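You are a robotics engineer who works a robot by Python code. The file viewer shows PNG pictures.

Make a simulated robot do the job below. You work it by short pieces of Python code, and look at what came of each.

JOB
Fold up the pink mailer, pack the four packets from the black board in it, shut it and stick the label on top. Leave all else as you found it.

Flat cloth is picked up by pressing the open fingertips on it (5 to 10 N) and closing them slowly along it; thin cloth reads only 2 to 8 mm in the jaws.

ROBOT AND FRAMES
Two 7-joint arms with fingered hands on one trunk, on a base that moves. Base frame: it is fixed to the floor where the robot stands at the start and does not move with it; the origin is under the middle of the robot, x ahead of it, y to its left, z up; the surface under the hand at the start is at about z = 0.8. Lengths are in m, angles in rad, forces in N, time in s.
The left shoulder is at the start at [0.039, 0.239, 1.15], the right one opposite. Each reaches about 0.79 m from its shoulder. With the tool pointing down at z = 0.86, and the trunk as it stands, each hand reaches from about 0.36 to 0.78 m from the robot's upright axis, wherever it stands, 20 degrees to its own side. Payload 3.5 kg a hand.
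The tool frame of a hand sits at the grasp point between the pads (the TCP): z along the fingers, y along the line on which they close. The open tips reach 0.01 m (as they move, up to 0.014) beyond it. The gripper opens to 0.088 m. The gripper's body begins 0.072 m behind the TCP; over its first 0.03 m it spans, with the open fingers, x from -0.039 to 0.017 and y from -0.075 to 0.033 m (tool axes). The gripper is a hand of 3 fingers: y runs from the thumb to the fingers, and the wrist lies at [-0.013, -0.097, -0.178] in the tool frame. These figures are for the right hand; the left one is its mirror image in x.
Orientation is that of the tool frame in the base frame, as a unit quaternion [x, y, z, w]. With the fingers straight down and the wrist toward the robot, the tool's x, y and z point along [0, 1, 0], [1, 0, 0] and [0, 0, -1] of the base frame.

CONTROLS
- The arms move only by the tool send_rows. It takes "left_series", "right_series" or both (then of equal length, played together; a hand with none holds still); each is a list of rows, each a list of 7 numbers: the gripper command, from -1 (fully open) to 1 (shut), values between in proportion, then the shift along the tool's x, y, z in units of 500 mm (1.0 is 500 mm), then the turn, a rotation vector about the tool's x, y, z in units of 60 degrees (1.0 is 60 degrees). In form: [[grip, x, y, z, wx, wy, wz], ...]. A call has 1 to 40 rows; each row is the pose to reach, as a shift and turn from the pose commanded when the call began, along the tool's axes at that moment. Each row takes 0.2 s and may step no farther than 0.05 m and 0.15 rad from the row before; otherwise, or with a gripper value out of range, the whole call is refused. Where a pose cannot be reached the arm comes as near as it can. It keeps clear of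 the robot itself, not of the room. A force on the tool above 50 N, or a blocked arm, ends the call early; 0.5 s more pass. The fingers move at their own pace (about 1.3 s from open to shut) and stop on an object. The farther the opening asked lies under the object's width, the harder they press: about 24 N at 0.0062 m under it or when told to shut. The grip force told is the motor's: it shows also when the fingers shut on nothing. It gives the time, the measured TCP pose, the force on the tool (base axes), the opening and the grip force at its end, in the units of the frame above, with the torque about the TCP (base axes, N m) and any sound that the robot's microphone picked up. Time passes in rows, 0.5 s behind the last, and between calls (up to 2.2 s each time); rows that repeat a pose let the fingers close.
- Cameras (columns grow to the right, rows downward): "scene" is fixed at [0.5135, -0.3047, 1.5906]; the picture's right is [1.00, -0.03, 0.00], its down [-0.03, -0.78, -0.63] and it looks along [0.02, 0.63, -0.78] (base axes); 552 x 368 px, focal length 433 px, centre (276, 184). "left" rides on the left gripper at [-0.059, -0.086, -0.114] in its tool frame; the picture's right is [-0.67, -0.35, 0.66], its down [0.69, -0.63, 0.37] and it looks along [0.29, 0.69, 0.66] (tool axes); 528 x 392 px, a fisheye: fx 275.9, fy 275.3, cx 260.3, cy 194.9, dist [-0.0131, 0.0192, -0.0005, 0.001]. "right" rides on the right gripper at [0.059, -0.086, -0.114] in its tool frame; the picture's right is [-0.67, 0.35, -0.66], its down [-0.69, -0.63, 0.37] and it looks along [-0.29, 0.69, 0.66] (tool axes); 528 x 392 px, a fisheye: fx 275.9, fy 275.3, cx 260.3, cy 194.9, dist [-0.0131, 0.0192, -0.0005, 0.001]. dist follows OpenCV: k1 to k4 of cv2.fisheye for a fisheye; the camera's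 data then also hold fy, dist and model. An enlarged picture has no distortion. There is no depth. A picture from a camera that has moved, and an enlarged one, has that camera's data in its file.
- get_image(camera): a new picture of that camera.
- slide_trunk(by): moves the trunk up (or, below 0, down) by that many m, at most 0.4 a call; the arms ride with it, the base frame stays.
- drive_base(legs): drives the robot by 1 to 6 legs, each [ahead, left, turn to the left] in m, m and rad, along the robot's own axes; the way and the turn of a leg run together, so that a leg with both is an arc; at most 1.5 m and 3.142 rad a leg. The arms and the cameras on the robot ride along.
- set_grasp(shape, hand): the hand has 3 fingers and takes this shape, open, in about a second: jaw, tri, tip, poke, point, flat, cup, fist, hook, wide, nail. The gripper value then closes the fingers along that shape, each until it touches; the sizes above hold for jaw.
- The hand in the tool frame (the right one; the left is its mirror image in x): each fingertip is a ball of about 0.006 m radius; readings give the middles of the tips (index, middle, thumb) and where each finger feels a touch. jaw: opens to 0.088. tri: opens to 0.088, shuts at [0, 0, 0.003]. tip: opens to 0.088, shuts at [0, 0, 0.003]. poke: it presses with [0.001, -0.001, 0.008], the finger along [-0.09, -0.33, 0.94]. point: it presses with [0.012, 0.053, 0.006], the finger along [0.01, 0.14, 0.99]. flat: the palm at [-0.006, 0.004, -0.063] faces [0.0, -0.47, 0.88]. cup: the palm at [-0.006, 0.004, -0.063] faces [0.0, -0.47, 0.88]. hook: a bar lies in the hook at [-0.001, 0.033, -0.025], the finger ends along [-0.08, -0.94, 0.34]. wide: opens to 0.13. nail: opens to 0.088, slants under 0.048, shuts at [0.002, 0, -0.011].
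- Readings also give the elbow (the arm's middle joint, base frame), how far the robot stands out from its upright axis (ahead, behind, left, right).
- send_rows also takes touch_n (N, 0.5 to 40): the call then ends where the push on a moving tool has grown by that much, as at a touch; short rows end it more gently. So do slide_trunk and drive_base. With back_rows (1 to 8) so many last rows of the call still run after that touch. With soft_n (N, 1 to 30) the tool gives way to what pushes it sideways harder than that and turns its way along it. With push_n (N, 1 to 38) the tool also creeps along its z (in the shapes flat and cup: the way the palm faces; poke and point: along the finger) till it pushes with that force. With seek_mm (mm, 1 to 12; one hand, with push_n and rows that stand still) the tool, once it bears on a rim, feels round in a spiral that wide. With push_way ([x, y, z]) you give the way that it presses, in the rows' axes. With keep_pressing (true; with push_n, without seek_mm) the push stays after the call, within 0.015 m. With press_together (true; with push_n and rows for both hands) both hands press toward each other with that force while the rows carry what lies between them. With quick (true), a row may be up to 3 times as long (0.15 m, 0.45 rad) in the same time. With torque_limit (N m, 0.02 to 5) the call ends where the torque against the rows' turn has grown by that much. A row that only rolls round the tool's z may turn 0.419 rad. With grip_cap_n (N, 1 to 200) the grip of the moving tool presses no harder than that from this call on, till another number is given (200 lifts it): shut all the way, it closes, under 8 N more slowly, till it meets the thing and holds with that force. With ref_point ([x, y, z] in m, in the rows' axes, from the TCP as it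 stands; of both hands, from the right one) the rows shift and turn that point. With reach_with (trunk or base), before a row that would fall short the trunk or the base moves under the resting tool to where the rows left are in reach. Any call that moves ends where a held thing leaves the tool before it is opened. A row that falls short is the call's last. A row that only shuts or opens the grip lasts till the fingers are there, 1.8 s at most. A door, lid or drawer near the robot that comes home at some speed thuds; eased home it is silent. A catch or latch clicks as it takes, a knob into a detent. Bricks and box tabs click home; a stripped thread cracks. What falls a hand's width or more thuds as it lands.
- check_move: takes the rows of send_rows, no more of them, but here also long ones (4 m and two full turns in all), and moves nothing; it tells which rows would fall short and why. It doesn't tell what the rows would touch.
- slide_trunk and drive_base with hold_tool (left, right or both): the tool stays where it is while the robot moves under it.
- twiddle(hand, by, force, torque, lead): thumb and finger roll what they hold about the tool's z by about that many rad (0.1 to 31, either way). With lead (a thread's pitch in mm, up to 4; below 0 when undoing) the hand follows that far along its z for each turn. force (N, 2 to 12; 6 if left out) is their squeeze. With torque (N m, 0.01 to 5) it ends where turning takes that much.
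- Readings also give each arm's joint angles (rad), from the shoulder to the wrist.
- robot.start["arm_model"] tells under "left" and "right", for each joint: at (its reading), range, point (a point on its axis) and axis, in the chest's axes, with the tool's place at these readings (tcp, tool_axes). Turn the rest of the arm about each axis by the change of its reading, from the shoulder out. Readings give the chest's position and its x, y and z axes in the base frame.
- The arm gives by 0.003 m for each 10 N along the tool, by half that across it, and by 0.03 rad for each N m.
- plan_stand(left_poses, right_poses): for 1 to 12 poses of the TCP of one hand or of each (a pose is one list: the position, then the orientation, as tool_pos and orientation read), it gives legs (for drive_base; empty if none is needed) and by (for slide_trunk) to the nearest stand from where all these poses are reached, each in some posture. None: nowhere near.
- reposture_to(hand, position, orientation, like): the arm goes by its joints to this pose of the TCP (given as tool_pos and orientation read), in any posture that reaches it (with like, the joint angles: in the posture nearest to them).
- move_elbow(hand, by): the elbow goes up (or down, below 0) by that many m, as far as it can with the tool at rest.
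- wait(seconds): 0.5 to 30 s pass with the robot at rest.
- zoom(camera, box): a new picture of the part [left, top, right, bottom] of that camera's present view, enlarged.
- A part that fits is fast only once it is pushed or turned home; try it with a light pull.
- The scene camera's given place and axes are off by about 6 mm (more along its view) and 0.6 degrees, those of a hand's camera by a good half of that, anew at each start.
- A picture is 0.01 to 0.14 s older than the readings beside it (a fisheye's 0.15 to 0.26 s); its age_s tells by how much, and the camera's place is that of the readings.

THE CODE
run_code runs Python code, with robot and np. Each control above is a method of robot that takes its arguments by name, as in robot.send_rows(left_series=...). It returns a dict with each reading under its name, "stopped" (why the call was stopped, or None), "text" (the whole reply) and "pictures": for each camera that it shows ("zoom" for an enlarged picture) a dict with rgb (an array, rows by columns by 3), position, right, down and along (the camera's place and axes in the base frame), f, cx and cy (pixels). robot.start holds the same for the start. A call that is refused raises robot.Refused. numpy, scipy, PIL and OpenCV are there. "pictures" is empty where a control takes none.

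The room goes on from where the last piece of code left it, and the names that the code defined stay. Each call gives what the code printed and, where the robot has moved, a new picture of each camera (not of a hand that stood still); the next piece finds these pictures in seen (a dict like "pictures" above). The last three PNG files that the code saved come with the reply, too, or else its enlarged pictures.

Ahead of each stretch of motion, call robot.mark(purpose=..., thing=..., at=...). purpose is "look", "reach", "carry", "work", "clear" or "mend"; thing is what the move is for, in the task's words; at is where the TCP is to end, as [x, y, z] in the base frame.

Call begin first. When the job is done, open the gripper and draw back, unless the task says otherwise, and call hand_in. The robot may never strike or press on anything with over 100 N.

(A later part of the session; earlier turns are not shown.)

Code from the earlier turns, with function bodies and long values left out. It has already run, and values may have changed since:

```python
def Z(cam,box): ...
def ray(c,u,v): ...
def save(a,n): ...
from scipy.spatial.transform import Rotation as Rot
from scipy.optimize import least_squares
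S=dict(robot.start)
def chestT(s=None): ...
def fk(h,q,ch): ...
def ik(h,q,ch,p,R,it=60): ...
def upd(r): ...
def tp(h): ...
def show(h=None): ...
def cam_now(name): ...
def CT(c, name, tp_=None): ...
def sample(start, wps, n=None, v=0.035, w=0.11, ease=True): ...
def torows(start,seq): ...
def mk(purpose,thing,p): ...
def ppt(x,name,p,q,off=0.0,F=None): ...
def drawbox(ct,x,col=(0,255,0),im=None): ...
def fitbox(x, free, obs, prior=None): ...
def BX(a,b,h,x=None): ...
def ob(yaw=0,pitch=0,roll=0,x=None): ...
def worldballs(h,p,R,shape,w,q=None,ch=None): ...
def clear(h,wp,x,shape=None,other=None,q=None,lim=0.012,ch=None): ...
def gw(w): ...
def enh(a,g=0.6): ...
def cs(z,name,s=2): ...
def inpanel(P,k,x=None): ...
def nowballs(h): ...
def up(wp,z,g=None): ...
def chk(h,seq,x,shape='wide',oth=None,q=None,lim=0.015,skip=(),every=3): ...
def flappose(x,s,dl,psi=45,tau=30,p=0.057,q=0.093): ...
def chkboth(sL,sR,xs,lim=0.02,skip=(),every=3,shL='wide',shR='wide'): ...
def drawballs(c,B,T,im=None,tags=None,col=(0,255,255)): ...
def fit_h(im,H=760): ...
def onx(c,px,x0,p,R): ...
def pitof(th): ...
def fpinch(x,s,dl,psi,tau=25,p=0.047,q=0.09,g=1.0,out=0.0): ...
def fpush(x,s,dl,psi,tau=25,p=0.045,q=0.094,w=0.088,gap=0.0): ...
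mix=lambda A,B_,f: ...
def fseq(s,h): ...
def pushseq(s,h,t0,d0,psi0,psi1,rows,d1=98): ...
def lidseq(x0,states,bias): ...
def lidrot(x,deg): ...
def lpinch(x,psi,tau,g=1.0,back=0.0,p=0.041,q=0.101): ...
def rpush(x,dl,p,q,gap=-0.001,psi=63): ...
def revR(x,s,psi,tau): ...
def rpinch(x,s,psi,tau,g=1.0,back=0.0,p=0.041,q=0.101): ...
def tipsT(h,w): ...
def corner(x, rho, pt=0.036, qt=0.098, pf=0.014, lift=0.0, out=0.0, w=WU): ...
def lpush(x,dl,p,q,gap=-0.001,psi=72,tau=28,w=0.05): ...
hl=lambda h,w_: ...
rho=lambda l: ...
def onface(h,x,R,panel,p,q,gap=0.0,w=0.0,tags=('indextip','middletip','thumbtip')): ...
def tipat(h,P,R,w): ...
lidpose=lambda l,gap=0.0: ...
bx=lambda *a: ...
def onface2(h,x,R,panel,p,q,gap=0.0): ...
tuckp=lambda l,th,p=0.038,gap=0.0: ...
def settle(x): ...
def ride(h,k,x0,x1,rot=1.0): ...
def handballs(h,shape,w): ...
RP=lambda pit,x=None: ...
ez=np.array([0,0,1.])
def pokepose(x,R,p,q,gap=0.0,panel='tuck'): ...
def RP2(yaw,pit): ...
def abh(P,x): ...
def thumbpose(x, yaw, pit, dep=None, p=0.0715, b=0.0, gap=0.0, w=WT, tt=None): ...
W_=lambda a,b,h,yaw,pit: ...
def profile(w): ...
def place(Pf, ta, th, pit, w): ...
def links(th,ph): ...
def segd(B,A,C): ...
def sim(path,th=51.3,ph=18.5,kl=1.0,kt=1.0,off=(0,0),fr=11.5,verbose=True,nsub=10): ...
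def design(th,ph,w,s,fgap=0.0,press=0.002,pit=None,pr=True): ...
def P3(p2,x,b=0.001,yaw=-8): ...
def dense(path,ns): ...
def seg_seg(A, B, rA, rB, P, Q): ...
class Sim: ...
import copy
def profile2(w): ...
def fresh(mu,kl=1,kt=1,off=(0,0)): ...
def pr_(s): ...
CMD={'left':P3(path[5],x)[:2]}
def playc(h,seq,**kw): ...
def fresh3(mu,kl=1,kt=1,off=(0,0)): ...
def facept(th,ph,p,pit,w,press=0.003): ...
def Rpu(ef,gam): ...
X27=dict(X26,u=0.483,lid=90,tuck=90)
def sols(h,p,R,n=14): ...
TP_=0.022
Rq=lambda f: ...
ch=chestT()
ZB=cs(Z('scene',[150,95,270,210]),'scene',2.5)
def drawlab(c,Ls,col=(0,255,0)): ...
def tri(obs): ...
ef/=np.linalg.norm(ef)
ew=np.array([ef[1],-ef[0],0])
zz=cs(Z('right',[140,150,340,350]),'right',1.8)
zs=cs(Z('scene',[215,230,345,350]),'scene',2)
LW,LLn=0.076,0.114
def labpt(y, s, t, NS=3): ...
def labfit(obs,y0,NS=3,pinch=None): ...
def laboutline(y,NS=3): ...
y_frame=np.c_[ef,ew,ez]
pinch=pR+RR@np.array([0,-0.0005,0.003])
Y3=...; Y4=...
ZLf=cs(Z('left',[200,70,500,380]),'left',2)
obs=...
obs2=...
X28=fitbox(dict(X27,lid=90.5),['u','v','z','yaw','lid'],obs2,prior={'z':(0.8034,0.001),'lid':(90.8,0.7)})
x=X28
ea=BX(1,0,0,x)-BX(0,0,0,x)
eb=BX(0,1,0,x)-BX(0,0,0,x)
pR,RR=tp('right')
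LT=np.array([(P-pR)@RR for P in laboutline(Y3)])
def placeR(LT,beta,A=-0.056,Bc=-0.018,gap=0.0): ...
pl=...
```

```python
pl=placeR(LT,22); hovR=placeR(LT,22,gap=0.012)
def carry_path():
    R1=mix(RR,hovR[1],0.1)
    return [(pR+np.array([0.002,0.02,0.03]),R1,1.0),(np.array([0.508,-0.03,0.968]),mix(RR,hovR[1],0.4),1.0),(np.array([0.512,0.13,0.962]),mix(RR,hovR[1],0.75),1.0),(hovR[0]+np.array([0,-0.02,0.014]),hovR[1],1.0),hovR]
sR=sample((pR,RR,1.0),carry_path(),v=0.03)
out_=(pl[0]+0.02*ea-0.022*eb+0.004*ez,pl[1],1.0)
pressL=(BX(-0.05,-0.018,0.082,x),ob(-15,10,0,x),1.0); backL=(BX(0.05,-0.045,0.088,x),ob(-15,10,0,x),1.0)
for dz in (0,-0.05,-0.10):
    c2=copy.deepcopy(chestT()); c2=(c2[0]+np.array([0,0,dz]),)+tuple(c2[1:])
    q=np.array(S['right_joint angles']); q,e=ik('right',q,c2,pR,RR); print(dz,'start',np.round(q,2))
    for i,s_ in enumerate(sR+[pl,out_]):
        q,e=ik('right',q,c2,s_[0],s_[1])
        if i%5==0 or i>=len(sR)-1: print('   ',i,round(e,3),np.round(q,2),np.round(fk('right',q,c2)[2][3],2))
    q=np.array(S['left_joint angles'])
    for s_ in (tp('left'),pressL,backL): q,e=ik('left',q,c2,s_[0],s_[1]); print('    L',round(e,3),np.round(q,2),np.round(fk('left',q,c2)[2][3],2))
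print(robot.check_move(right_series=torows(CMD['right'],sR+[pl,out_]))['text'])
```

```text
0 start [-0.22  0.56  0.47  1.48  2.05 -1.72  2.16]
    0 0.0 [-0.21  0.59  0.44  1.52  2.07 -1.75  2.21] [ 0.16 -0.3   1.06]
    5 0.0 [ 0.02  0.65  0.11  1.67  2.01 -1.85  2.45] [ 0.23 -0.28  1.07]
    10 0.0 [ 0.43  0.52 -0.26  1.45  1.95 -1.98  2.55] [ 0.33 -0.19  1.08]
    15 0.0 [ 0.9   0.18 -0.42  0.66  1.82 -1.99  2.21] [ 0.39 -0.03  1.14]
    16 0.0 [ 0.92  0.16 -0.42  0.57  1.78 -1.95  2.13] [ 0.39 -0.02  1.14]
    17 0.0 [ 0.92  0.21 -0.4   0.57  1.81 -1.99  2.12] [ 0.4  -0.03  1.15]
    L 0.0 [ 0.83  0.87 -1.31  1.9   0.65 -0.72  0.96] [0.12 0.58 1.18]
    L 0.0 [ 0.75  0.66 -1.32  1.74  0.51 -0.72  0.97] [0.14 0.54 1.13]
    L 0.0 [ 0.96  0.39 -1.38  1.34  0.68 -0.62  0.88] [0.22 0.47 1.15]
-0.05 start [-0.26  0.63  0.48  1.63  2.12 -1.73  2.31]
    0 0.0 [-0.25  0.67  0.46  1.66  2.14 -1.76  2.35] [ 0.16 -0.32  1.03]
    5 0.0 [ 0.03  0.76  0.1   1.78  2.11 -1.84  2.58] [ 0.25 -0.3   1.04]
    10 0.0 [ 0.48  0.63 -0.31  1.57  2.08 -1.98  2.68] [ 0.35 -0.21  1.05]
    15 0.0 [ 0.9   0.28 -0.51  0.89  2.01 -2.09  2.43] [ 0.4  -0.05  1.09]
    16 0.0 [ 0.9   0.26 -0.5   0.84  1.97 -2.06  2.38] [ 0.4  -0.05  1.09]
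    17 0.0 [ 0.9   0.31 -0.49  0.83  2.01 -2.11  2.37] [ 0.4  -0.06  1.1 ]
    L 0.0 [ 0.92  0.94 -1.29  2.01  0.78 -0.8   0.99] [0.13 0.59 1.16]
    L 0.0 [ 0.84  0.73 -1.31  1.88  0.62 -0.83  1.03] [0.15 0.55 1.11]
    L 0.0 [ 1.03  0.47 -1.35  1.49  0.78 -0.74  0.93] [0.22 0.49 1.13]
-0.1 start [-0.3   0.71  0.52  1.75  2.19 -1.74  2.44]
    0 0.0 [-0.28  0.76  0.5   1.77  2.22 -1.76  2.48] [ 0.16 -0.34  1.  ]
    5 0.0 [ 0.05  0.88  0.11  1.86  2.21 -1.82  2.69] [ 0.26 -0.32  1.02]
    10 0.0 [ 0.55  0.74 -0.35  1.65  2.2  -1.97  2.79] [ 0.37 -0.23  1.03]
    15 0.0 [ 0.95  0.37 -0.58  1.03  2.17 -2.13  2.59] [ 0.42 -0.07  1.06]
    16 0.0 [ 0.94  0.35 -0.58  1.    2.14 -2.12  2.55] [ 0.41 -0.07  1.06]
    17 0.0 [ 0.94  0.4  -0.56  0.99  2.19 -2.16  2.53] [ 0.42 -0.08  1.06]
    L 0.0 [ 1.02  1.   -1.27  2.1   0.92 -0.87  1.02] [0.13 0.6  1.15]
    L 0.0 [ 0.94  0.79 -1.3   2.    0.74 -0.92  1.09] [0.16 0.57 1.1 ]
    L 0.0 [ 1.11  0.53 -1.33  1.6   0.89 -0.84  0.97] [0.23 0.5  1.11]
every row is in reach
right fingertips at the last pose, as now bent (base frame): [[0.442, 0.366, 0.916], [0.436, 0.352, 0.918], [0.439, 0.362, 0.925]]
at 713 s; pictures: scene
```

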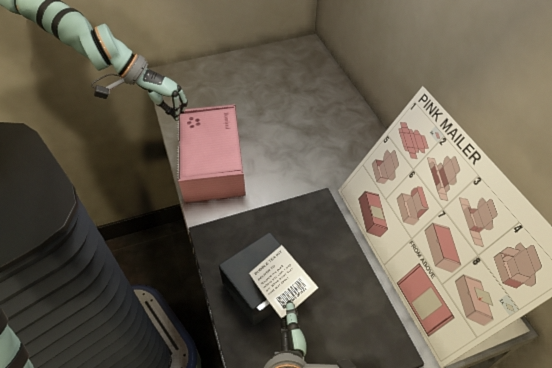

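```python
chk('right',sR,x,'wide',nowballs('left'),lim=0.015,every=50)
mk('carry','the label',pl[0])
r=playc('right',sR)
ZL2=cs(Z('left',[210,60,480,330]),'left',2); ZS2=cs(Z('scene',[160,100,260,200]),'scene',2); ZR3=cs(Z('right',[120,150,340,370]),'right',1.8)
pR,RR=tp('right'); O=[pR+RR@p for p in LT]
save(drawlab(dict(ZL2,rgb=drawbox(ZL2,x)),O,(0,0,255)),'a.png'); save(drawlab(ZS2,O,(0,0,255)),'b.png'); save(drawlab(ZR3,O,(0,0,255)),'c.png')
```

```text
0 0.0 [-0.2  0.6  0.4  1.5  2.1 -1.7  2.2] [ 0.16 -0.3   1.06] []
15 0.0 [ 0.9  0.2 -0.4  0.7  1.8 -2.   2.2] [ 0.39 -0.03  1.14] []
right p [0.5163 0.2346 0.9289] y [ 0.057 -0.333 -0.941] z [-0.668  0.688 -0.284] F [-0.3  0.3  1. ] w 0.0001 gf 5.8 elb [ 0.392 -0.033  1.137] q [ 0.89  0.2  -0.45  0.69  1.84 -1.99  2.23]
t 716.8 stopped None chest z 1.3065
   touch [[0.004, -0.0015, 0.0026], [-0.0092, -0.0005, 0.0025], [0.0002, -0.002, 0.0037]] [] [[0.0048, 0.0008, 0.0028], [-0.0087, 0.0038, 0.0016], [0.0001, -0.0063, 0.0033]] [0.0, -0.01, 0.0] cmd-meas [-0.0017 -0.0031  0.0005]
at 717 s; pictures: scene, right, a.png, b.png, c.png
```

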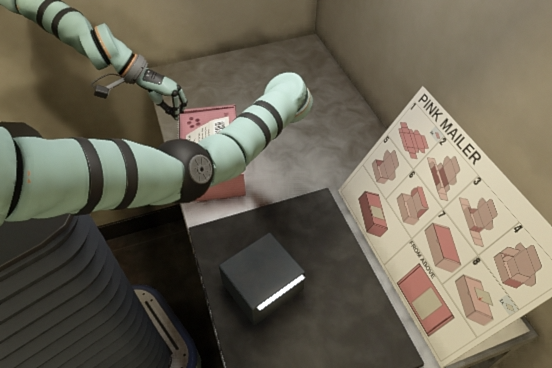

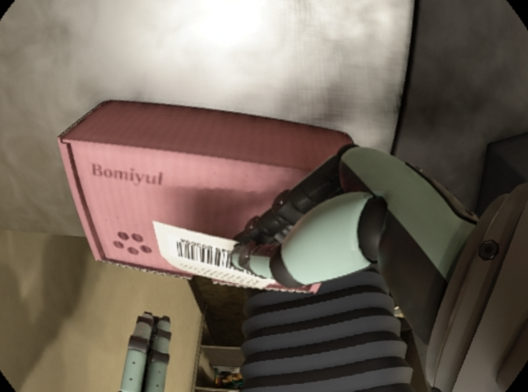

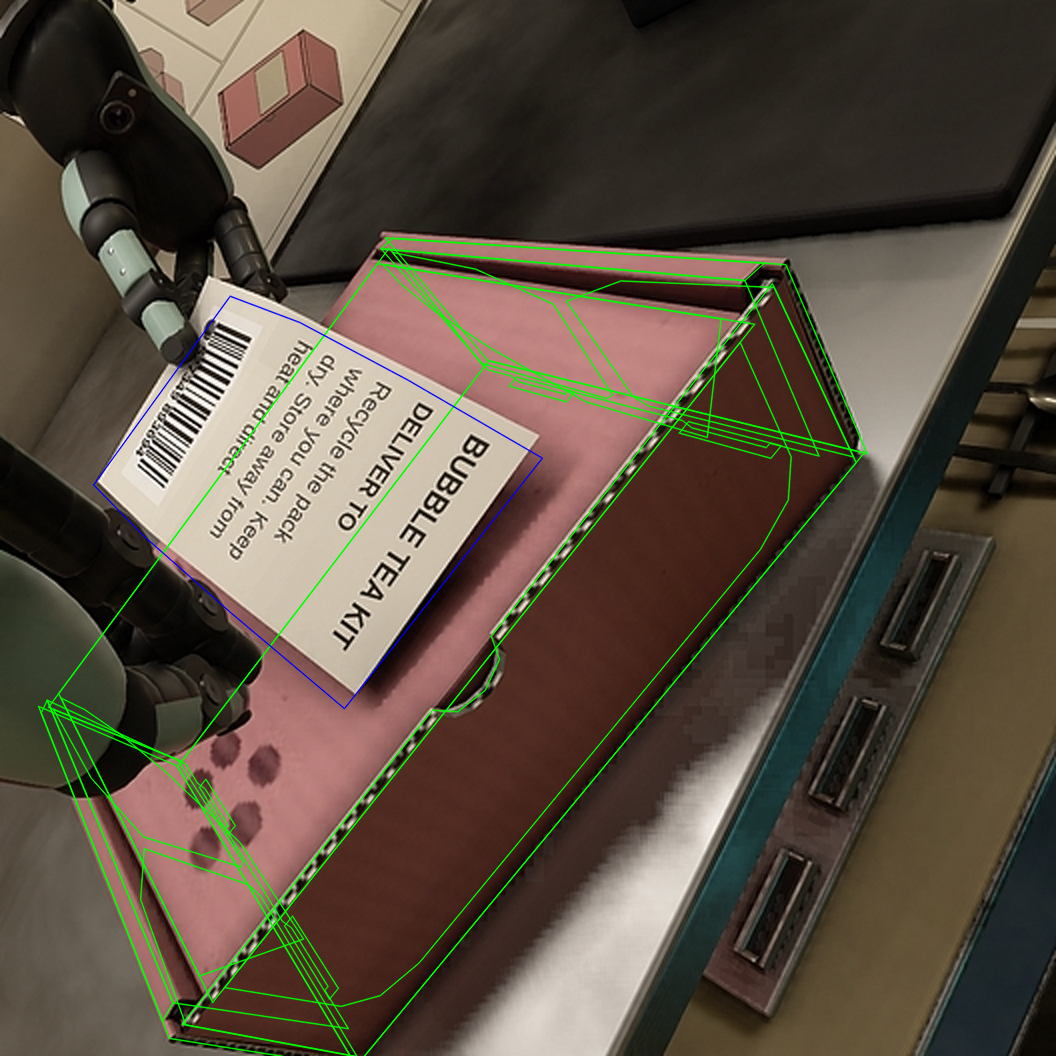

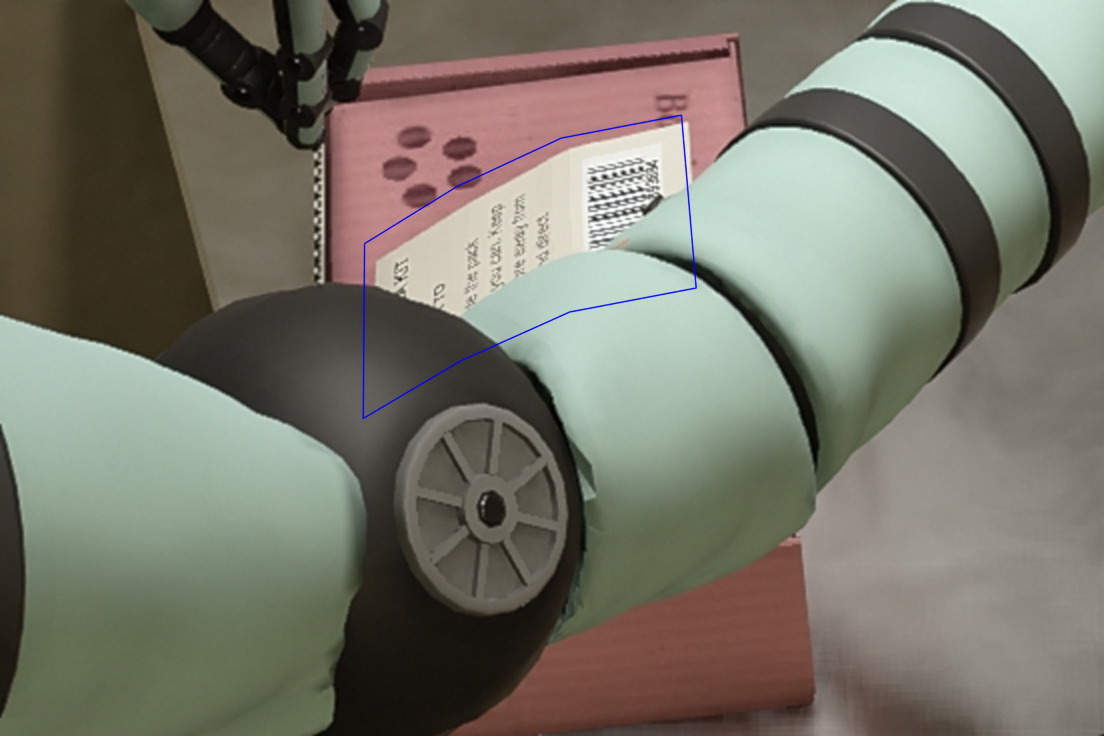

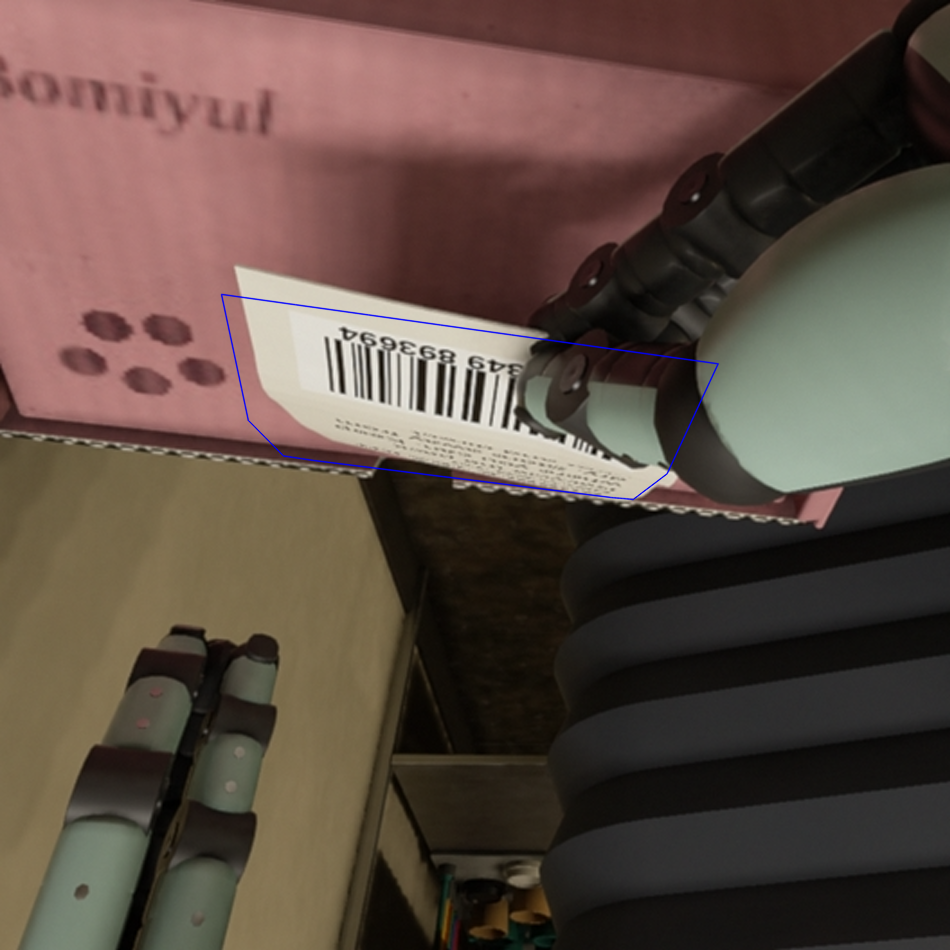

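```python
def shift_for(c,u_,v_,P):
    d=ray(c,u_,v_); d=d/np.linalg.norm(d); w_=P-c['position']; return d*(w_@d)-w_
ZS2['shift']=0.5*(shift_for(ZS2,738,34,ppt(x,'oL',0.080,0.0715,-0.0015))+shift_for(ZS2,800,543,ppt(x,'oR',0.080,0.0715,-0.0015))); print(ZS2['shift'])
y_frame=np.c_[-ea,eb,ez]; pinch=pR+RR@np.array([0,-0.001,0.003])
obs=[(ZL2,210,278,0,0),(ZL2,539,436,LLn,0),(ZL2,355,693,LLn,LW),(ZL2,96,486,0,LW),(ZS2,688,122,0,LW),(ZS2,377,262,LLn,LW),(ZS2,568,150,0.038,LW),(ZR3,235,267,0,LW),(ZR3,266,394,0.038,LW)]
print(np.linalg.det(y_frame))
y_frame=np.c_[-ea,eb,ez]
rv=-eb*np.radians(10)
Y5=labfit(obs,np.r_[O[0],rv,0.3,0.1],3,pinch); O2=laboutline(Y5); print(abh(np.array(O2),x)); print(inpanel(O2,'lid',x)); print(abh(pinch,x))
save(drawlab(ZL2,O2,(0,0,255)),'a.png')
```

```text
[-0.002   0.0001 -0.0004]
-1.0
res [0.9 1.2 0.2 1.4 0.7 0.9 0.1 0.6 1.7] rot [-10.   -8.3  -1.6  15.7   8.8]
[[ 0.0484 -0.0528  0.1347]
 [ 0.0111 -0.0522  0.1279]
 [-0.0231 -0.0531  0.1113]
 [-0.0544 -0.0548  0.0898]
 [-0.0513  0.0204  0.0794]
 [-0.0201  0.0221  0.101 ]
 [ 0.0141  0.023   0.1176]
 [ 0.0515  0.0224  0.1244]]
[[ 0.0149 -0.0528 -0.0582]
 [ 0.0526 -0.0522 -0.0532]
 [ 0.0875 -0.0531 -0.0383]
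 [ 0.1198 -0.0548 -0.0183]
 [ 0.1172  0.0204 -0.0079]
 [ 0.085   0.0221 -0.0279]
 [ 0.05    0.023  -0.0427]
 [ 0.0123  0.0224 -0.0477]]
[ 0.0393 -0.0289  0.1258]
at 717 s; pictures: a.png
```

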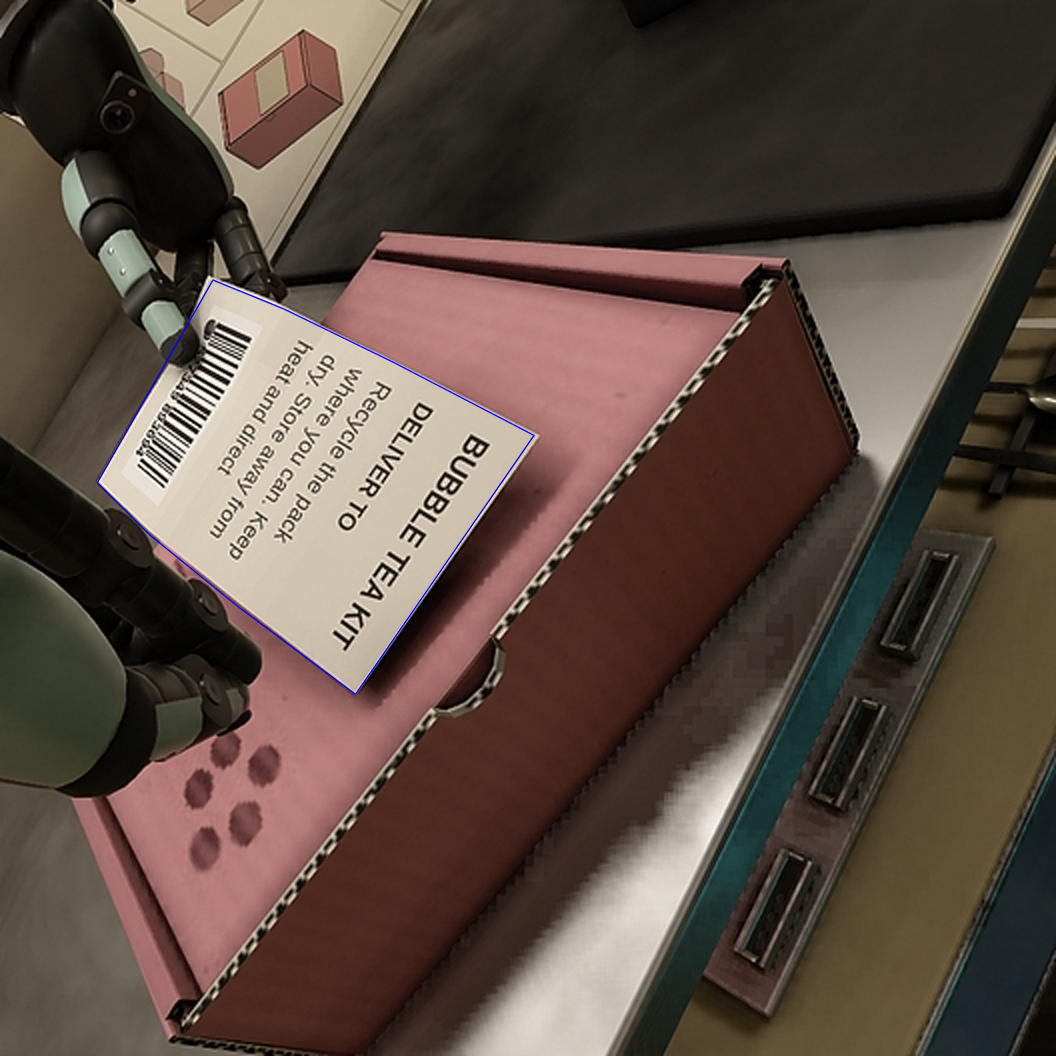

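```python
LT=np.array([(P-pR)@RR for P in O2])
pl=placeR(LT,22.5,gap=0.0005); print(abh(pl[0],x),np.round(np.degrees(Rot.from_matrix(pl[1]@RR.T).as_rotvec()),1),clear('right',pl,x,'wide',None,np.array(S['right_joint angles']),0.02,ch)[1:])
print(clear('right',(pl[0],pl[1],gw(0.014)),x,'wide',None,np.array(S['right_joint angles']),0.02,ch)[1:])
Rl=ob(-15,8,0,x)
pre_l=onface('left',x,Rl,'lid',0.0669+0.044,-0.018,gap=0.016); prs=onface('left',x,Rl,'lid',0.0669+0.044,-0.018,gap=0.0)
print(abh(pre_l[0],x),abh(prs[0],x),S['left_fingertips'],S['left_grip_width'])
pLc,RLc=CMD['left']
off=CMD['right'][0]-pR   # commanded minus measured
sR=sample(CMD['right']+(1.0,),[(pl[0]+off+np.array([0,0,0.003]),pl[1]@RR.T@CMD['right'][1],1.0),(pl[0]+off,pl[1]@RR.T@CMD['right'][1],1.0)],n=6)
sL=sample((pLc,RLc,1.0),[(0.5*(pLc+pre_l[0])+np.array([-0.003,0,0.006]),mix(RLc,Rl,0.5),1.0),pre_l],n=6)
chkboth(sL,sR,x,lim=0.02,every=5)
print(robot.check_move(left_series=torows(CMD['left'],sL),right_series=torows(CMD['right'],sR))['text'])
```

```text
[ 0.0393 -0.0332  0.111 ] [ 7.9 -0.5  2.2] (np.float64(1.8779924095503638e-05), [(6, 'index', 'lid'), (8, 'middle', 'lid'), (9, 'index', 'B'), (11, 'middle', 'B'), (17, 'indextip', 'lid'), (19, 'middletip', 'lid')])
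(np.float64(1.8779924095503638e-05), [(1, 'index', 'lid'), (3, 'middle', 'lid'), (4, 'index', 'B'), (8, 'middle', 'B'), (10, 'indextip', 'lid'), (12, 'middletip', 'lid')])
[-0.0395 -0.0197  0.1   ] [-0.0387 -0.0197  0.084 ] [[-0.0061, 0.0011, 0.0029], [0.0093, 0.0003, 0.0013], [0.0008, -0.0029, 0.0016]] 0.0
0 L 0.0 [ 0.8  0.9 -1.3  1.9  0.6 -0.7  1. ] [0.13 0.58 1.18] [] R 0.0 [ 0.9  0.2 -0.4  0.7  1.8 -2.   2.2] []
1 L 0.0 [ 0.8  0.8 -1.3  1.9  0.6 -0.8  1. ] [0.13 0.57 1.17] [] R 0.0 [ 0.9  0.2 -0.4  0.7  1.8 -2.   2.2] [(19, 'index', 'lid')]
2 L 0.0 [ 0.8  0.8 -1.3  1.9  0.6 -0.8  1. ] [0.14 0.56 1.17] [] R 0.0 [ 0.9  0.2 -0.4  0.7  1.8 -1.9  2.1] [(16, 'index', 'lid'), (19, 'index', 'B'), (19, 'middle', 'lid')]
3 L 0.0 [ 0.8  0.7 -1.3  1.8  0.6 -0.8  1. ] [0.15 0.55 1.16] [] R 0.0 [ 0.9  0.2 -0.4  0.7  1.8 -1.9  2.1] [(13, 'index', 'lid'), (15, 'middle', 'lid'), (16, 'index', 'B')]
4 L 0.0 [ 0.8  0.7 -1.3  1.8  0.6 -0.8  1. ] [0.16 0.54 1.15] [(19, 'thumbtip', 'lid')] R 0.0 [ 0.9  0.2 -0.4  0.6  1.8 -1.9  2. ] [(10, 'index', 'lid'), (12, 'middle', 'lid'), (13, 'index', 'B')]
5 L 0.0 [ 0.8  0.7 -1.3  1.8  0.6 -0.8  1. ] [0.16 0.54 1.15] [(15, 'thumbtip', 'lid'), (16, 'indextip', 'lid'), (16, 'middletip', 'lid')] R 0.0 [ 0.9  0.2 -0.4  0.6  1.8 -1.9  2. ] [(6, 'index', 'lid'), (8, 'middle', 'lid'), (9, 'index', 'B')]
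every row is in reach
left fingertips at the last pose, as now bent (base frame): [[0.338, 0.379, 0.9], [0.339, 0.394, 0.901], [0.335, 0.386, 0.9]]
right fingertips at the last pose, as now bent (base frame): [[0.417, 0.382, 0.912], [0.412, 0.369, 0.911], [0.414, 0.38, 0.919]]
at 717 s; pictures: scene
```

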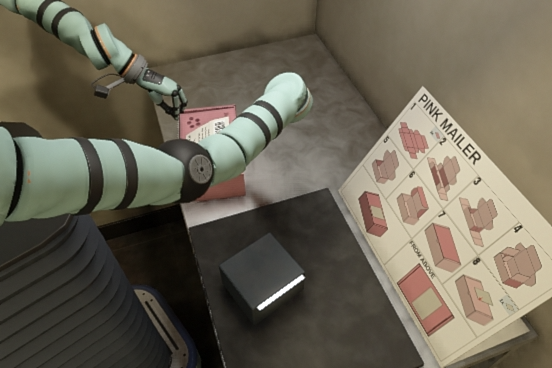

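```python
mk('carry','the label',pl[0])
r=upd(robot.send_rows(left_series=torows(CMD['left'],sL),right_series=torows(CMD['right'],sR)))
print(r['text'])
if r['stopped'] is None:
    CMD['left']=sL[-1][:2]; CMD['right']=sR[-1][:2]
```

```text
time: 718.6
left_tool_pos: [0.3372, 0.3823, 0.9006]
left_orientation: [0.761, 0.645, 0.044, 0.053]
left_force: [-0.5, -0.4, -1.1]
left_moment: [0.01, 0.01, -0.01]
left_grip_width: 0.0
left_gripper_force: 10.1
left_shape: wide
left_fingertips: [[-0.0061, 0.0011, 0.0029], [0.0093, 0.0003, 0.0013], [0.0008, -0.0029, 0.0016]]
left_joint angles: [0.822, 0.653, -1.33, 1.761, 0.623, -0.803, 0.981]
left_elbow: [-0.0191, 0.5624, 1.1459]
right_tool_pos: [0.4184, 0.3757, 0.9154]
right_orientation: [0.676, 0.376, -0.353, -0.527]
right_force: [-0.1, 0.9, -0.1]
right_moment: [-0.01, -0.02, -0.03]
right_grip_width: 0.0001
right_gripper_force: 6.3
right_shape: wide
right_fingertips: [[0.0063, 0.0017, 0.0029], [-0.0087, 0.0038, 0.0016], [0.0015, -0.0059, 0.002]]
right_touch: [[0.0047, -0.0009, 0.0023], [-0.0098, -0.0005, 0.0017], [0.0016, -0.0025, 0.0022]]
right_joint angles: [0.867, 0.182, -0.398, 0.616, 1.833, -1.908, 1.993]
right_elbow: [0.3794, 0.0861, 1.131]
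left joints allow a turn about the tool's z of: [3.491, -1.571]
right joints allow a turn about the tool's z of: [0.0, -1.745]
trunk travel left (down, up): [-0.381, 0.074]
robot x, y, heading: [0.013, 0.1194, 0.651]
stands out: [0.607, 0.264, 0.43, 0.316]
chest position: [-0.003, 0.1039, 1.3065]
chest axes: [[0.7932, 0.6086, -0.0184], [-0.6088, 0.7934, -0.0003], [0.0144, 0.0114, 0.9998]]
at 719 s; pictures: scene, right, left
```

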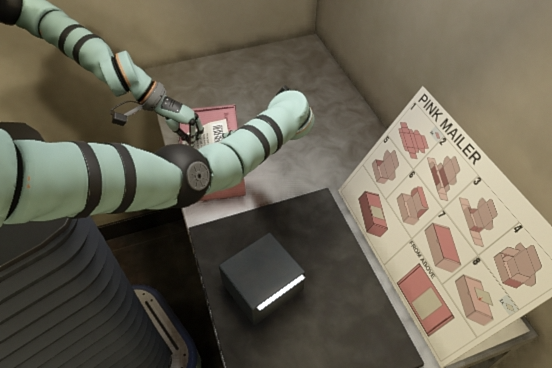

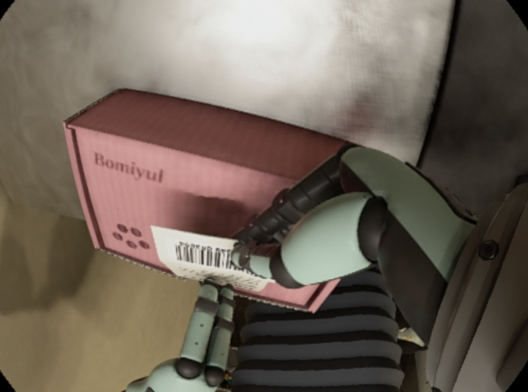

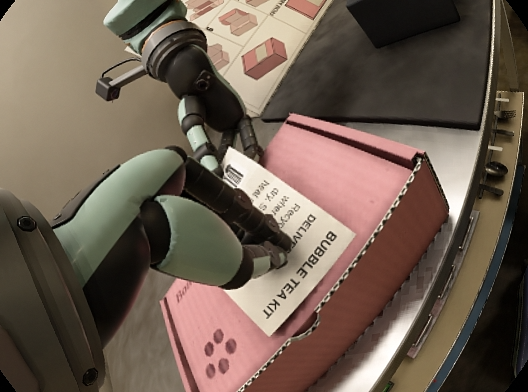

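```python
CL=cs(Z('left',[190,110,400,350]),'left',2)
Lt=[ppt(x,'lid',0.0669-a,b,-0.0015) for a,b in [(-0.056,-0.056),(-0.056,0.020),(0.058,0.020),(0.058,-0.056)]]
im=drawlab(dict(CL,rgb=drawbox(CL,x)),Lt)
save(im,'a.png')
CR=cs(Z('right',[120,180,340,330]),'right',2)
save(drawlab(dict(CR,rgb=drawbox(CR,x)),Lt),'b.png')
show()
print(abh(tp('left')[0],x),abh(tp('right')[0],x),abh(prs[0],x))
```

```text
left p [0.4384 0.2602 0.9006] y [ 0.88  -0.455  0.137] z [ 0.121 -0.064 -0.991] F [-0.6 -0.2 -1.1] w 0.0 gf 10.1 elb [0.155 0.541 1.146] q [ 0.82  0.65 -1.33  1.76  0.62 -0.8   0.98]
right p [0.5136 0.2289 0.9154] y [ 0.08  -0.196 -0.977] z [-0.693  0.693 -0.196] F [ 0.2  0.9 -0.1] w 0.0001 gf 6.3 elb [ 0.387 -0.035  1.131] q [ 0.87  0.18 -0.4   0.62  1.83 -1.91  1.99]
t 718.6 stopped None chest z 1.3065
[-0.0397 -0.0222  0.0974] [ 0.0404 -0.0369  0.1122] [-0.0387 -0.0197  0.084 ]
at 719 s; pictures: a.png, b.png
```

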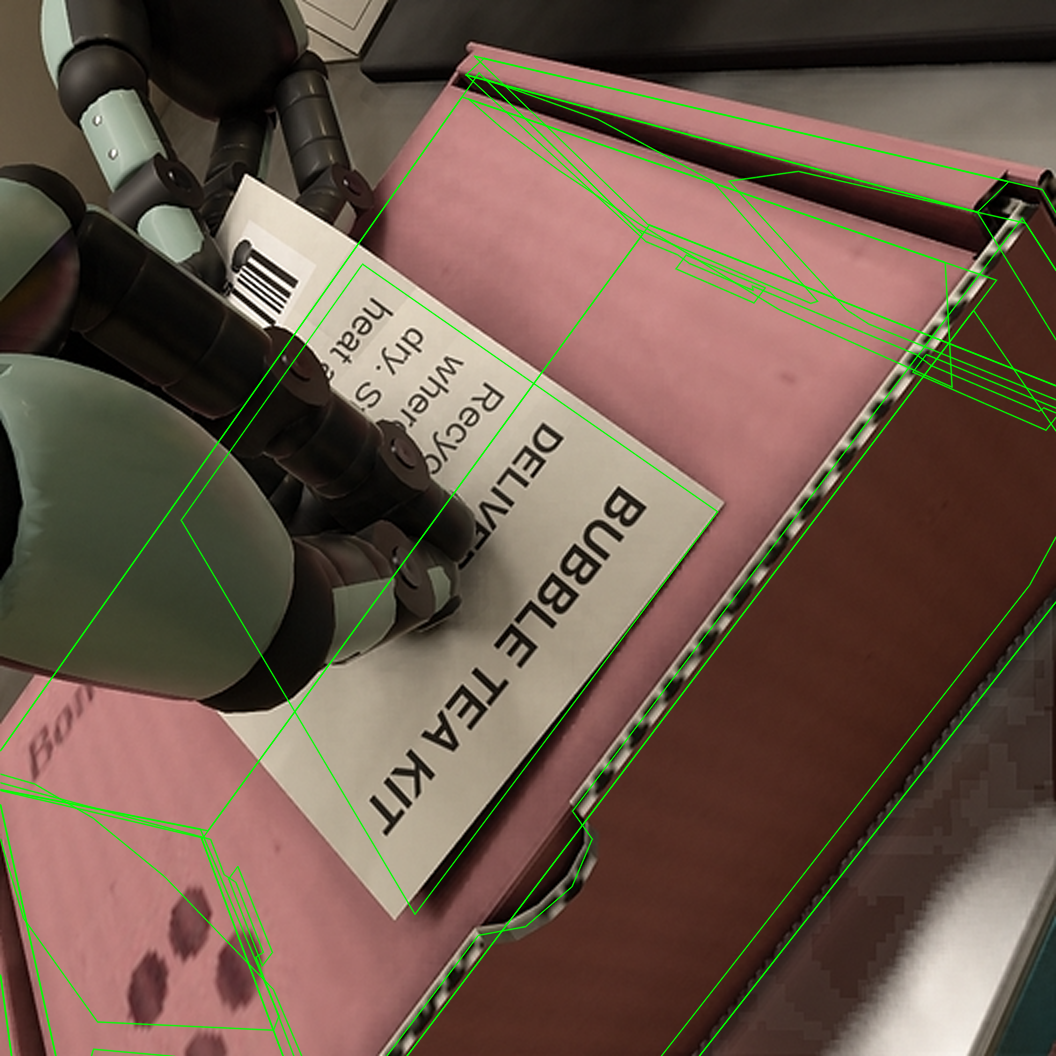

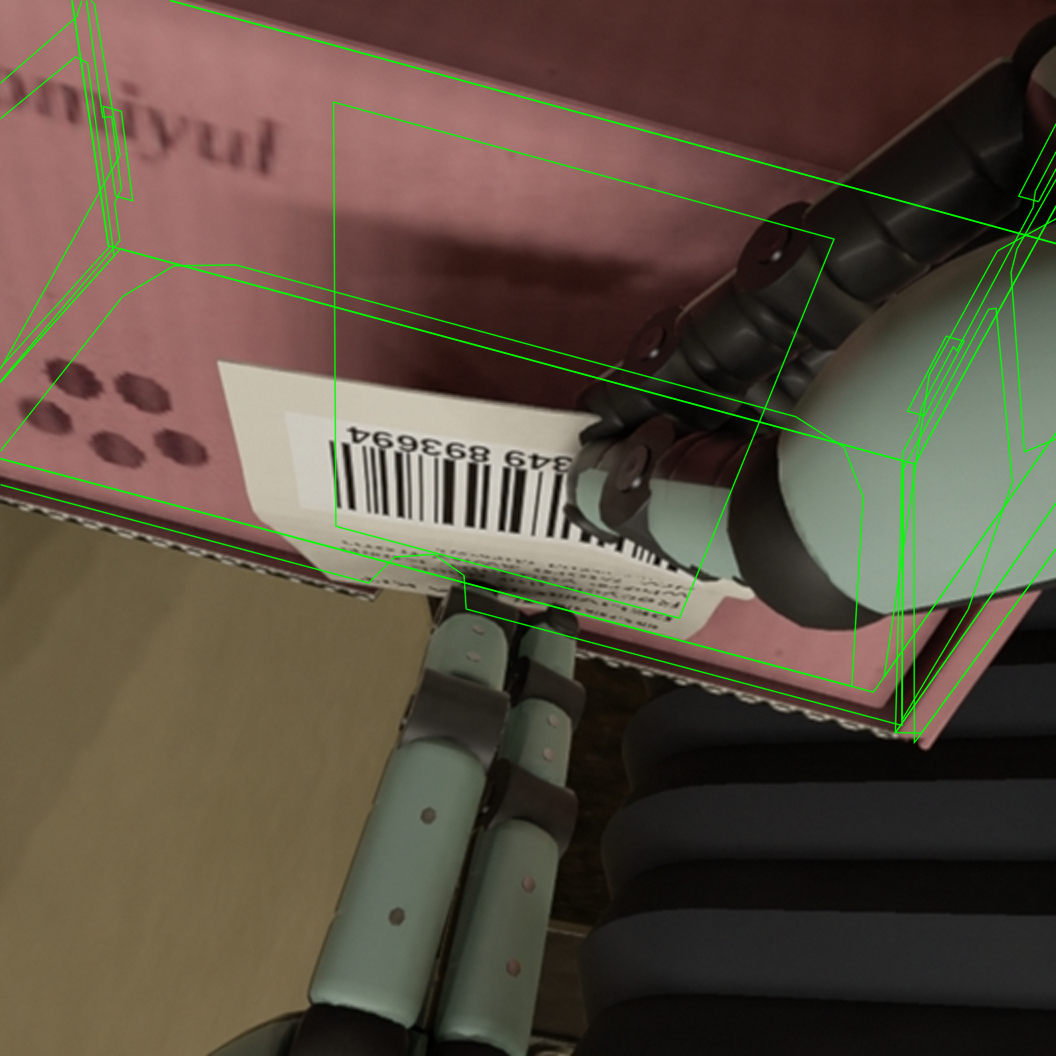

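```python
mk('work','the label',prs[0])
r=upd(robot.send_rows(left_series=[[1,0,0,0,0,0,0]]*6,push_n=4,keep_pressing=True))
print(r['text']); show(); CMD['left']=tp('left')
print(abh(tp('left')[0],x))
CL=cs(Z('left',[190,110,400,350]),'left',2)
save(drawlab(CL,Lt),'a.png')
CR=cs(Z('right',[120,180,340,330]),'right',2)
save(drawlab(CR,Lt),'b.png')
```

```text
time: 720.2
left_tool_pos: [0.3381, 0.3845, 0.893]
left_orientation: [0.761, 0.645, 0.044, 0.053]
left_force: [-0.5, 0.3, -0.2]
left_mean force: [0.01, 0.04, -0.03]
left_still pressing with: 4
left_moment: [0.01, 0.02, 0.01]
left_grip_width: 0.0
left_gripper_force: 9.9
left_shape: wide
left_fingertips: [[-0.0061, 0.0011, 0.0029], [0.0093, 0.0003, 0.0013], [0.0008, -0.0029, 0.0016]]
left_joint angles: [0.812, 0.641, -1.333, 1.737, 0.607, -0.784, 0.97]
left_elbow: [-0.0188, 0.5557, 1.1455]
right_tool_pos: [0.4187, 0.3756, 0.9153]
right_orientation: [0.676, 0.376, -0.353, -0.526]
right_force: [-0.2, 0.0, -0.8]
right_mean force: [-0.01, -0.1, 0.1]
right_moment: [-0.03, 0.03, 0.0]
right_grip_width: 0.0001
right_gripper_force: 6.2
right_shape: wide
right_fingertips: [[0.0063, 0.002, 0.0031], [-0.0087, 0.0038, 0.0016], [0.0006, -0.006, 0.0025]]
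right_touch: [[0.0052, -0.0013, 0.003], [-0.0085, -0.0006, 0.002], [0.0014, -0.001, 0.0034]]
right_joint angles: [0.867, 0.182, -0.398, 0.616, 1.833, -1.908, 1.993]
right_elbow: [0.3794, 0.0861, 1.131]
left joints allow a turn about the tool's z of: [3.491, -1.571]
trunk travel left (down, up): [-0.381, 0.074]
robot x, y, heading: [0.013, 0.1194, 0.651]
stands out: [0.607, 0.264, 0.428, 0.316]
chest position: [-0.0032, 0.1031, 1.3069]
chest axes: [[0.7932, 0.6087, -0.0185], [-0.6088, 0.7933, -0.0002], [0.0145, 0.0114, 0.9998]]
left p [0.4399 0.262  0.893 ] y [ 0.88  -0.455  0.137] z [ 0.121 -0.064 -0.991] F [-0.4  0.4 -0.2] w 0.0 gf 9.9 elb [0.153 0.535 1.146] q [ 0.81  0.64 -1.33  1.74  0.61 -0.78  0.97]
right p [0.5139 0.2287 0.9153] y [ 0.08  -0.198 -0.977] z [-0.694  0.693 -0.197] F [-0.2  0.1 -0.8] w 0.0001 gf 6.2 elb [ 0.387 -0.035  1.131] q [ 0.87  0.18 -0.4   0.62  1.83 -1.91  1.99]
t 720.2 stopped None chest z 1.3069
[-0.0386 -0.0201  0.0898]
at 720 s; pictures: scene, left, a.png, b.png
```

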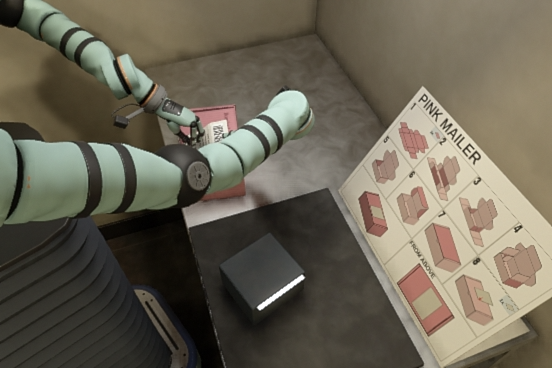

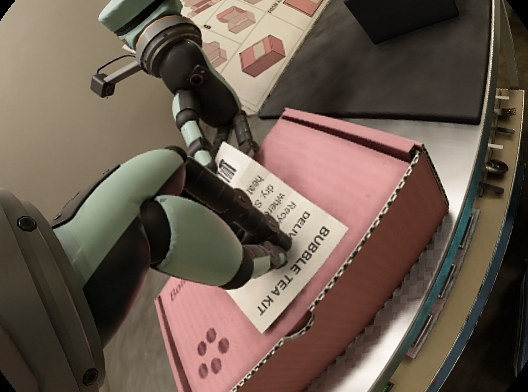

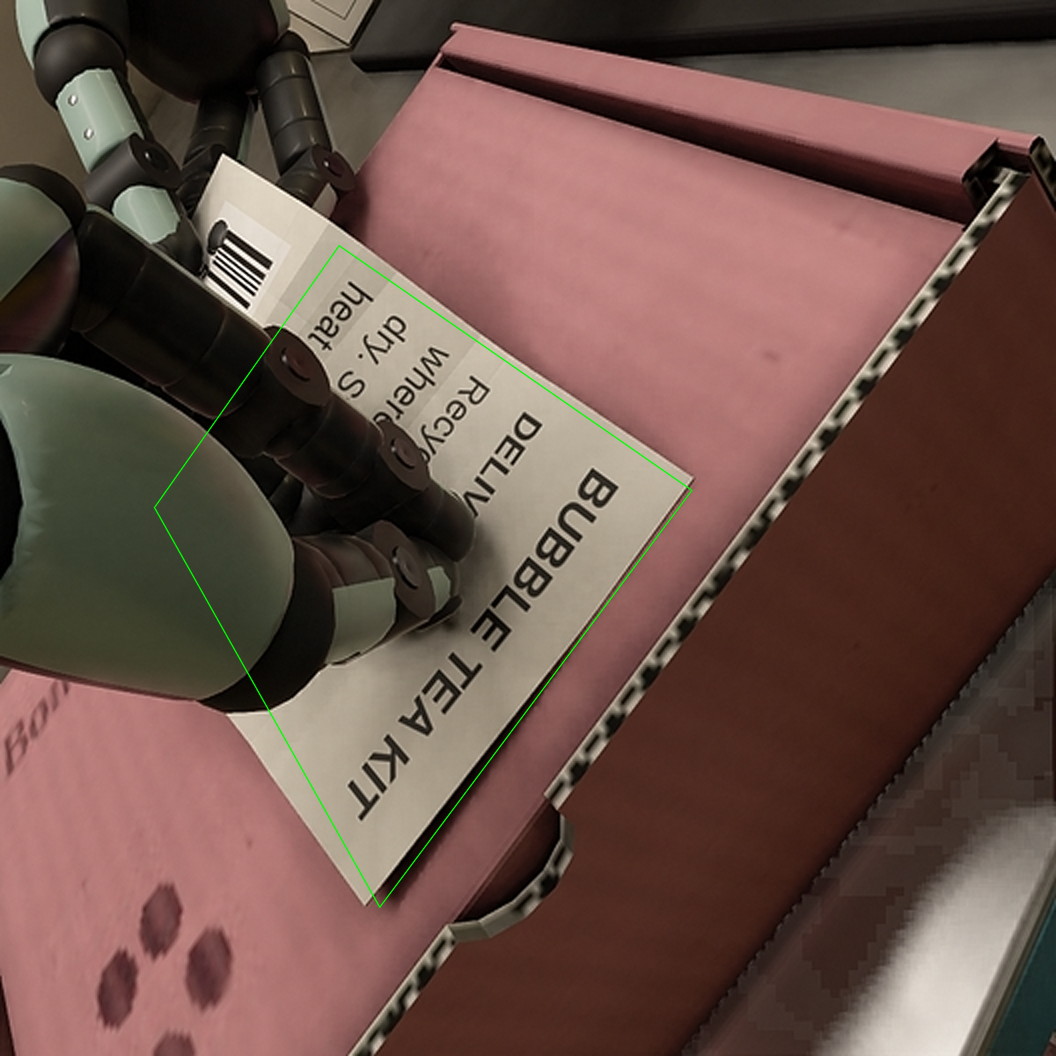

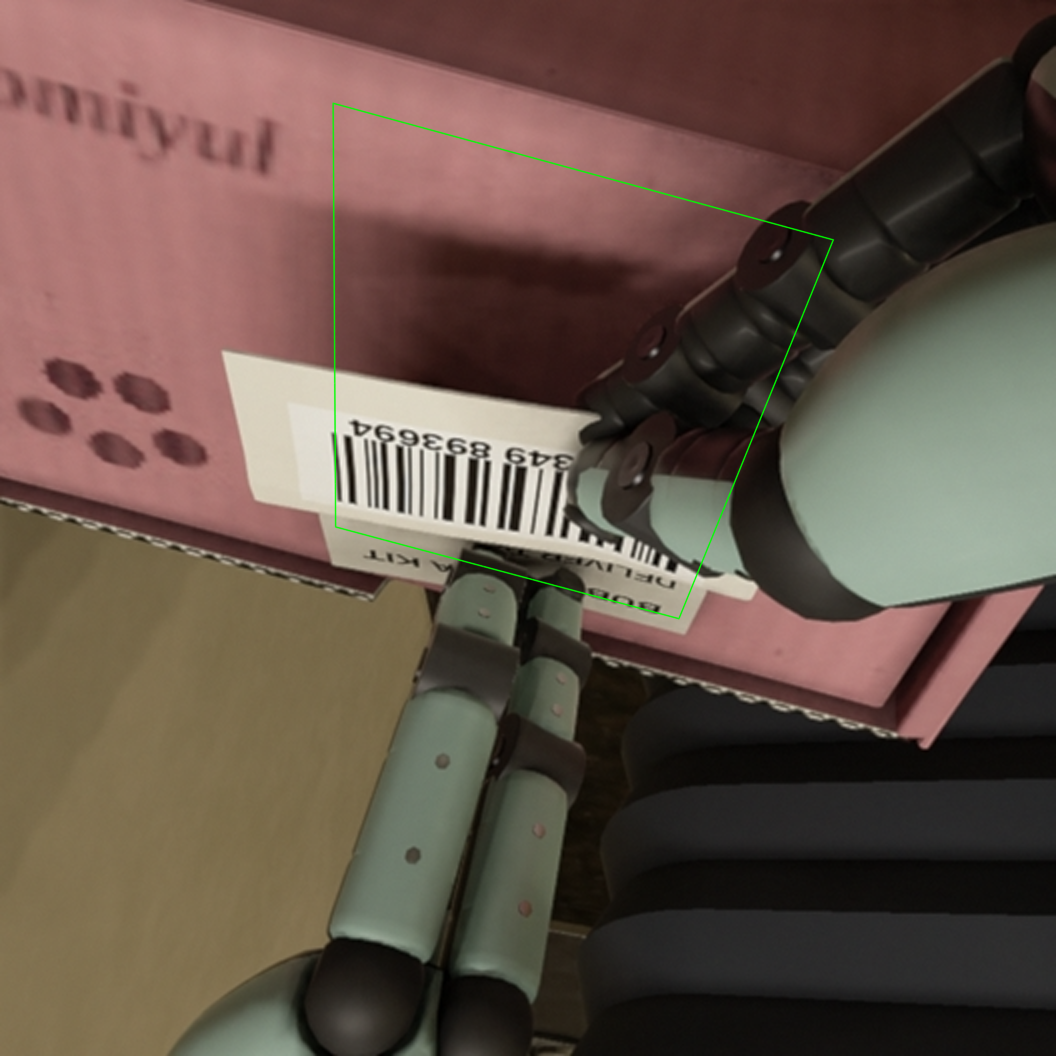

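```python
r=upd(robot.send_rows(left_series=[[1,0,0,0,0,0,0]]*5,push_n=4,keep_pressing=True))
print(r['text']); show(); CMD['left']=tp('left')
print(abh(tp('left')[0],x))
CL=cs(Z('left',[190,110,400,350]),'left',2)
save(drawlab(CL,Lt),'a.png')
CR=cs(Z('right',[120,180,340,330]),'right',2)
save(drawlab(CR,Lt),'b.png')
```

```text
time: 721.6
left_tool_pos: [0.3395, 0.3839, 0.8878]
left_orientation: [0.761, 0.645, 0.044, 0.053]
left_force: [0.6, 0.2, 1.6]
left_mean force: [-0.13, 0.24, 0.68]
left_still pressing with: 4
left_moment: [0.01, 0.0, 0.02]
left_grip_width: 0.0
left_gripper_force: 10.2
left_shape: wide
left_fingertips: [[-0.0061, 0.0011, 0.0029], [0.0093, 0.0003, 0.0013], [0.0008, -0.0029, 0.0016]]
left_joint angles: [0.805, 0.628, -1.335, 1.712, 0.595, -0.768, 0.962]
left_elbow: [-0.0156, 0.5537, 1.1381]
right_tool_pos: [0.4184, 0.3756, 0.9153]
right_orientation: [0.676, 0.376, -0.353, -0.526]
right_force: [0.7, 0.8, 0.2]
right_mean force: [0.01, 0.06, -0.18]
right_moment: [0.01, -0.01, 0.0]
right_grip_width: 0.0001
right_gripper_force: 6.3
right_shape: wide
right_fingertips: [[0.0063, 0.002, 0.0031], [-0.0094, 0.0039, 0.0024], [0.0006, -0.006, 0.0025]]
right_touch: [[0.0047, -0.0012, 0.0034], [-0.0095, 0.0005, 0.0036], [0.0008, -0.0012, 0.0017]]
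right_joint angles: [0.867, 0.182, -0.398, 0.616, 1.833, -1.906, 1.993]
right_elbow: [0.3794, 0.0861, 1.131]
left joints allow a turn about the tool's z of: [3.491, -1.571]
trunk travel left (down, up): [-0.381, 0.074]
robot x, y, heading: [0.013, 0.1194, 0.651]
stands out: [0.607, 0.264, 0.426, 0.316]
chest position: [-0.0034, 0.1031, 1.3069]
chest axes: [[0.7932, 0.6087, -0.0183], [-0.6088, 0.7933, -0.0003], [0.0143, 0.0113, 0.9998]]
left p [0.4411 0.261  0.8878] y [ 0.88  -0.455  0.137] z [ 0.121 -0.064 -0.991] F [0.6 0.  1.6] w 0.0 gf 10.2 elb [0.155 0.532 1.138] q [ 0.8   0.63 -1.34  1.71  0.6  -0.77  0.96]
right p [0.5136 0.2288 0.9153] y [ 0.08  -0.198 -0.977] z [-0.694  0.693 -0.197] F [0.9 0.5 0.2] w 0.0001 gf 6.3 elb [ 0.387 -0.035  1.131] q [ 0.87  0.18 -0.4   0.62  1.83 -1.91  1.99]
t 721.6 stopped None chest z 1.3069
[-0.0373 -0.0209  0.0846]
at 722 s; pictures: scene, left, a.png, b.png
```

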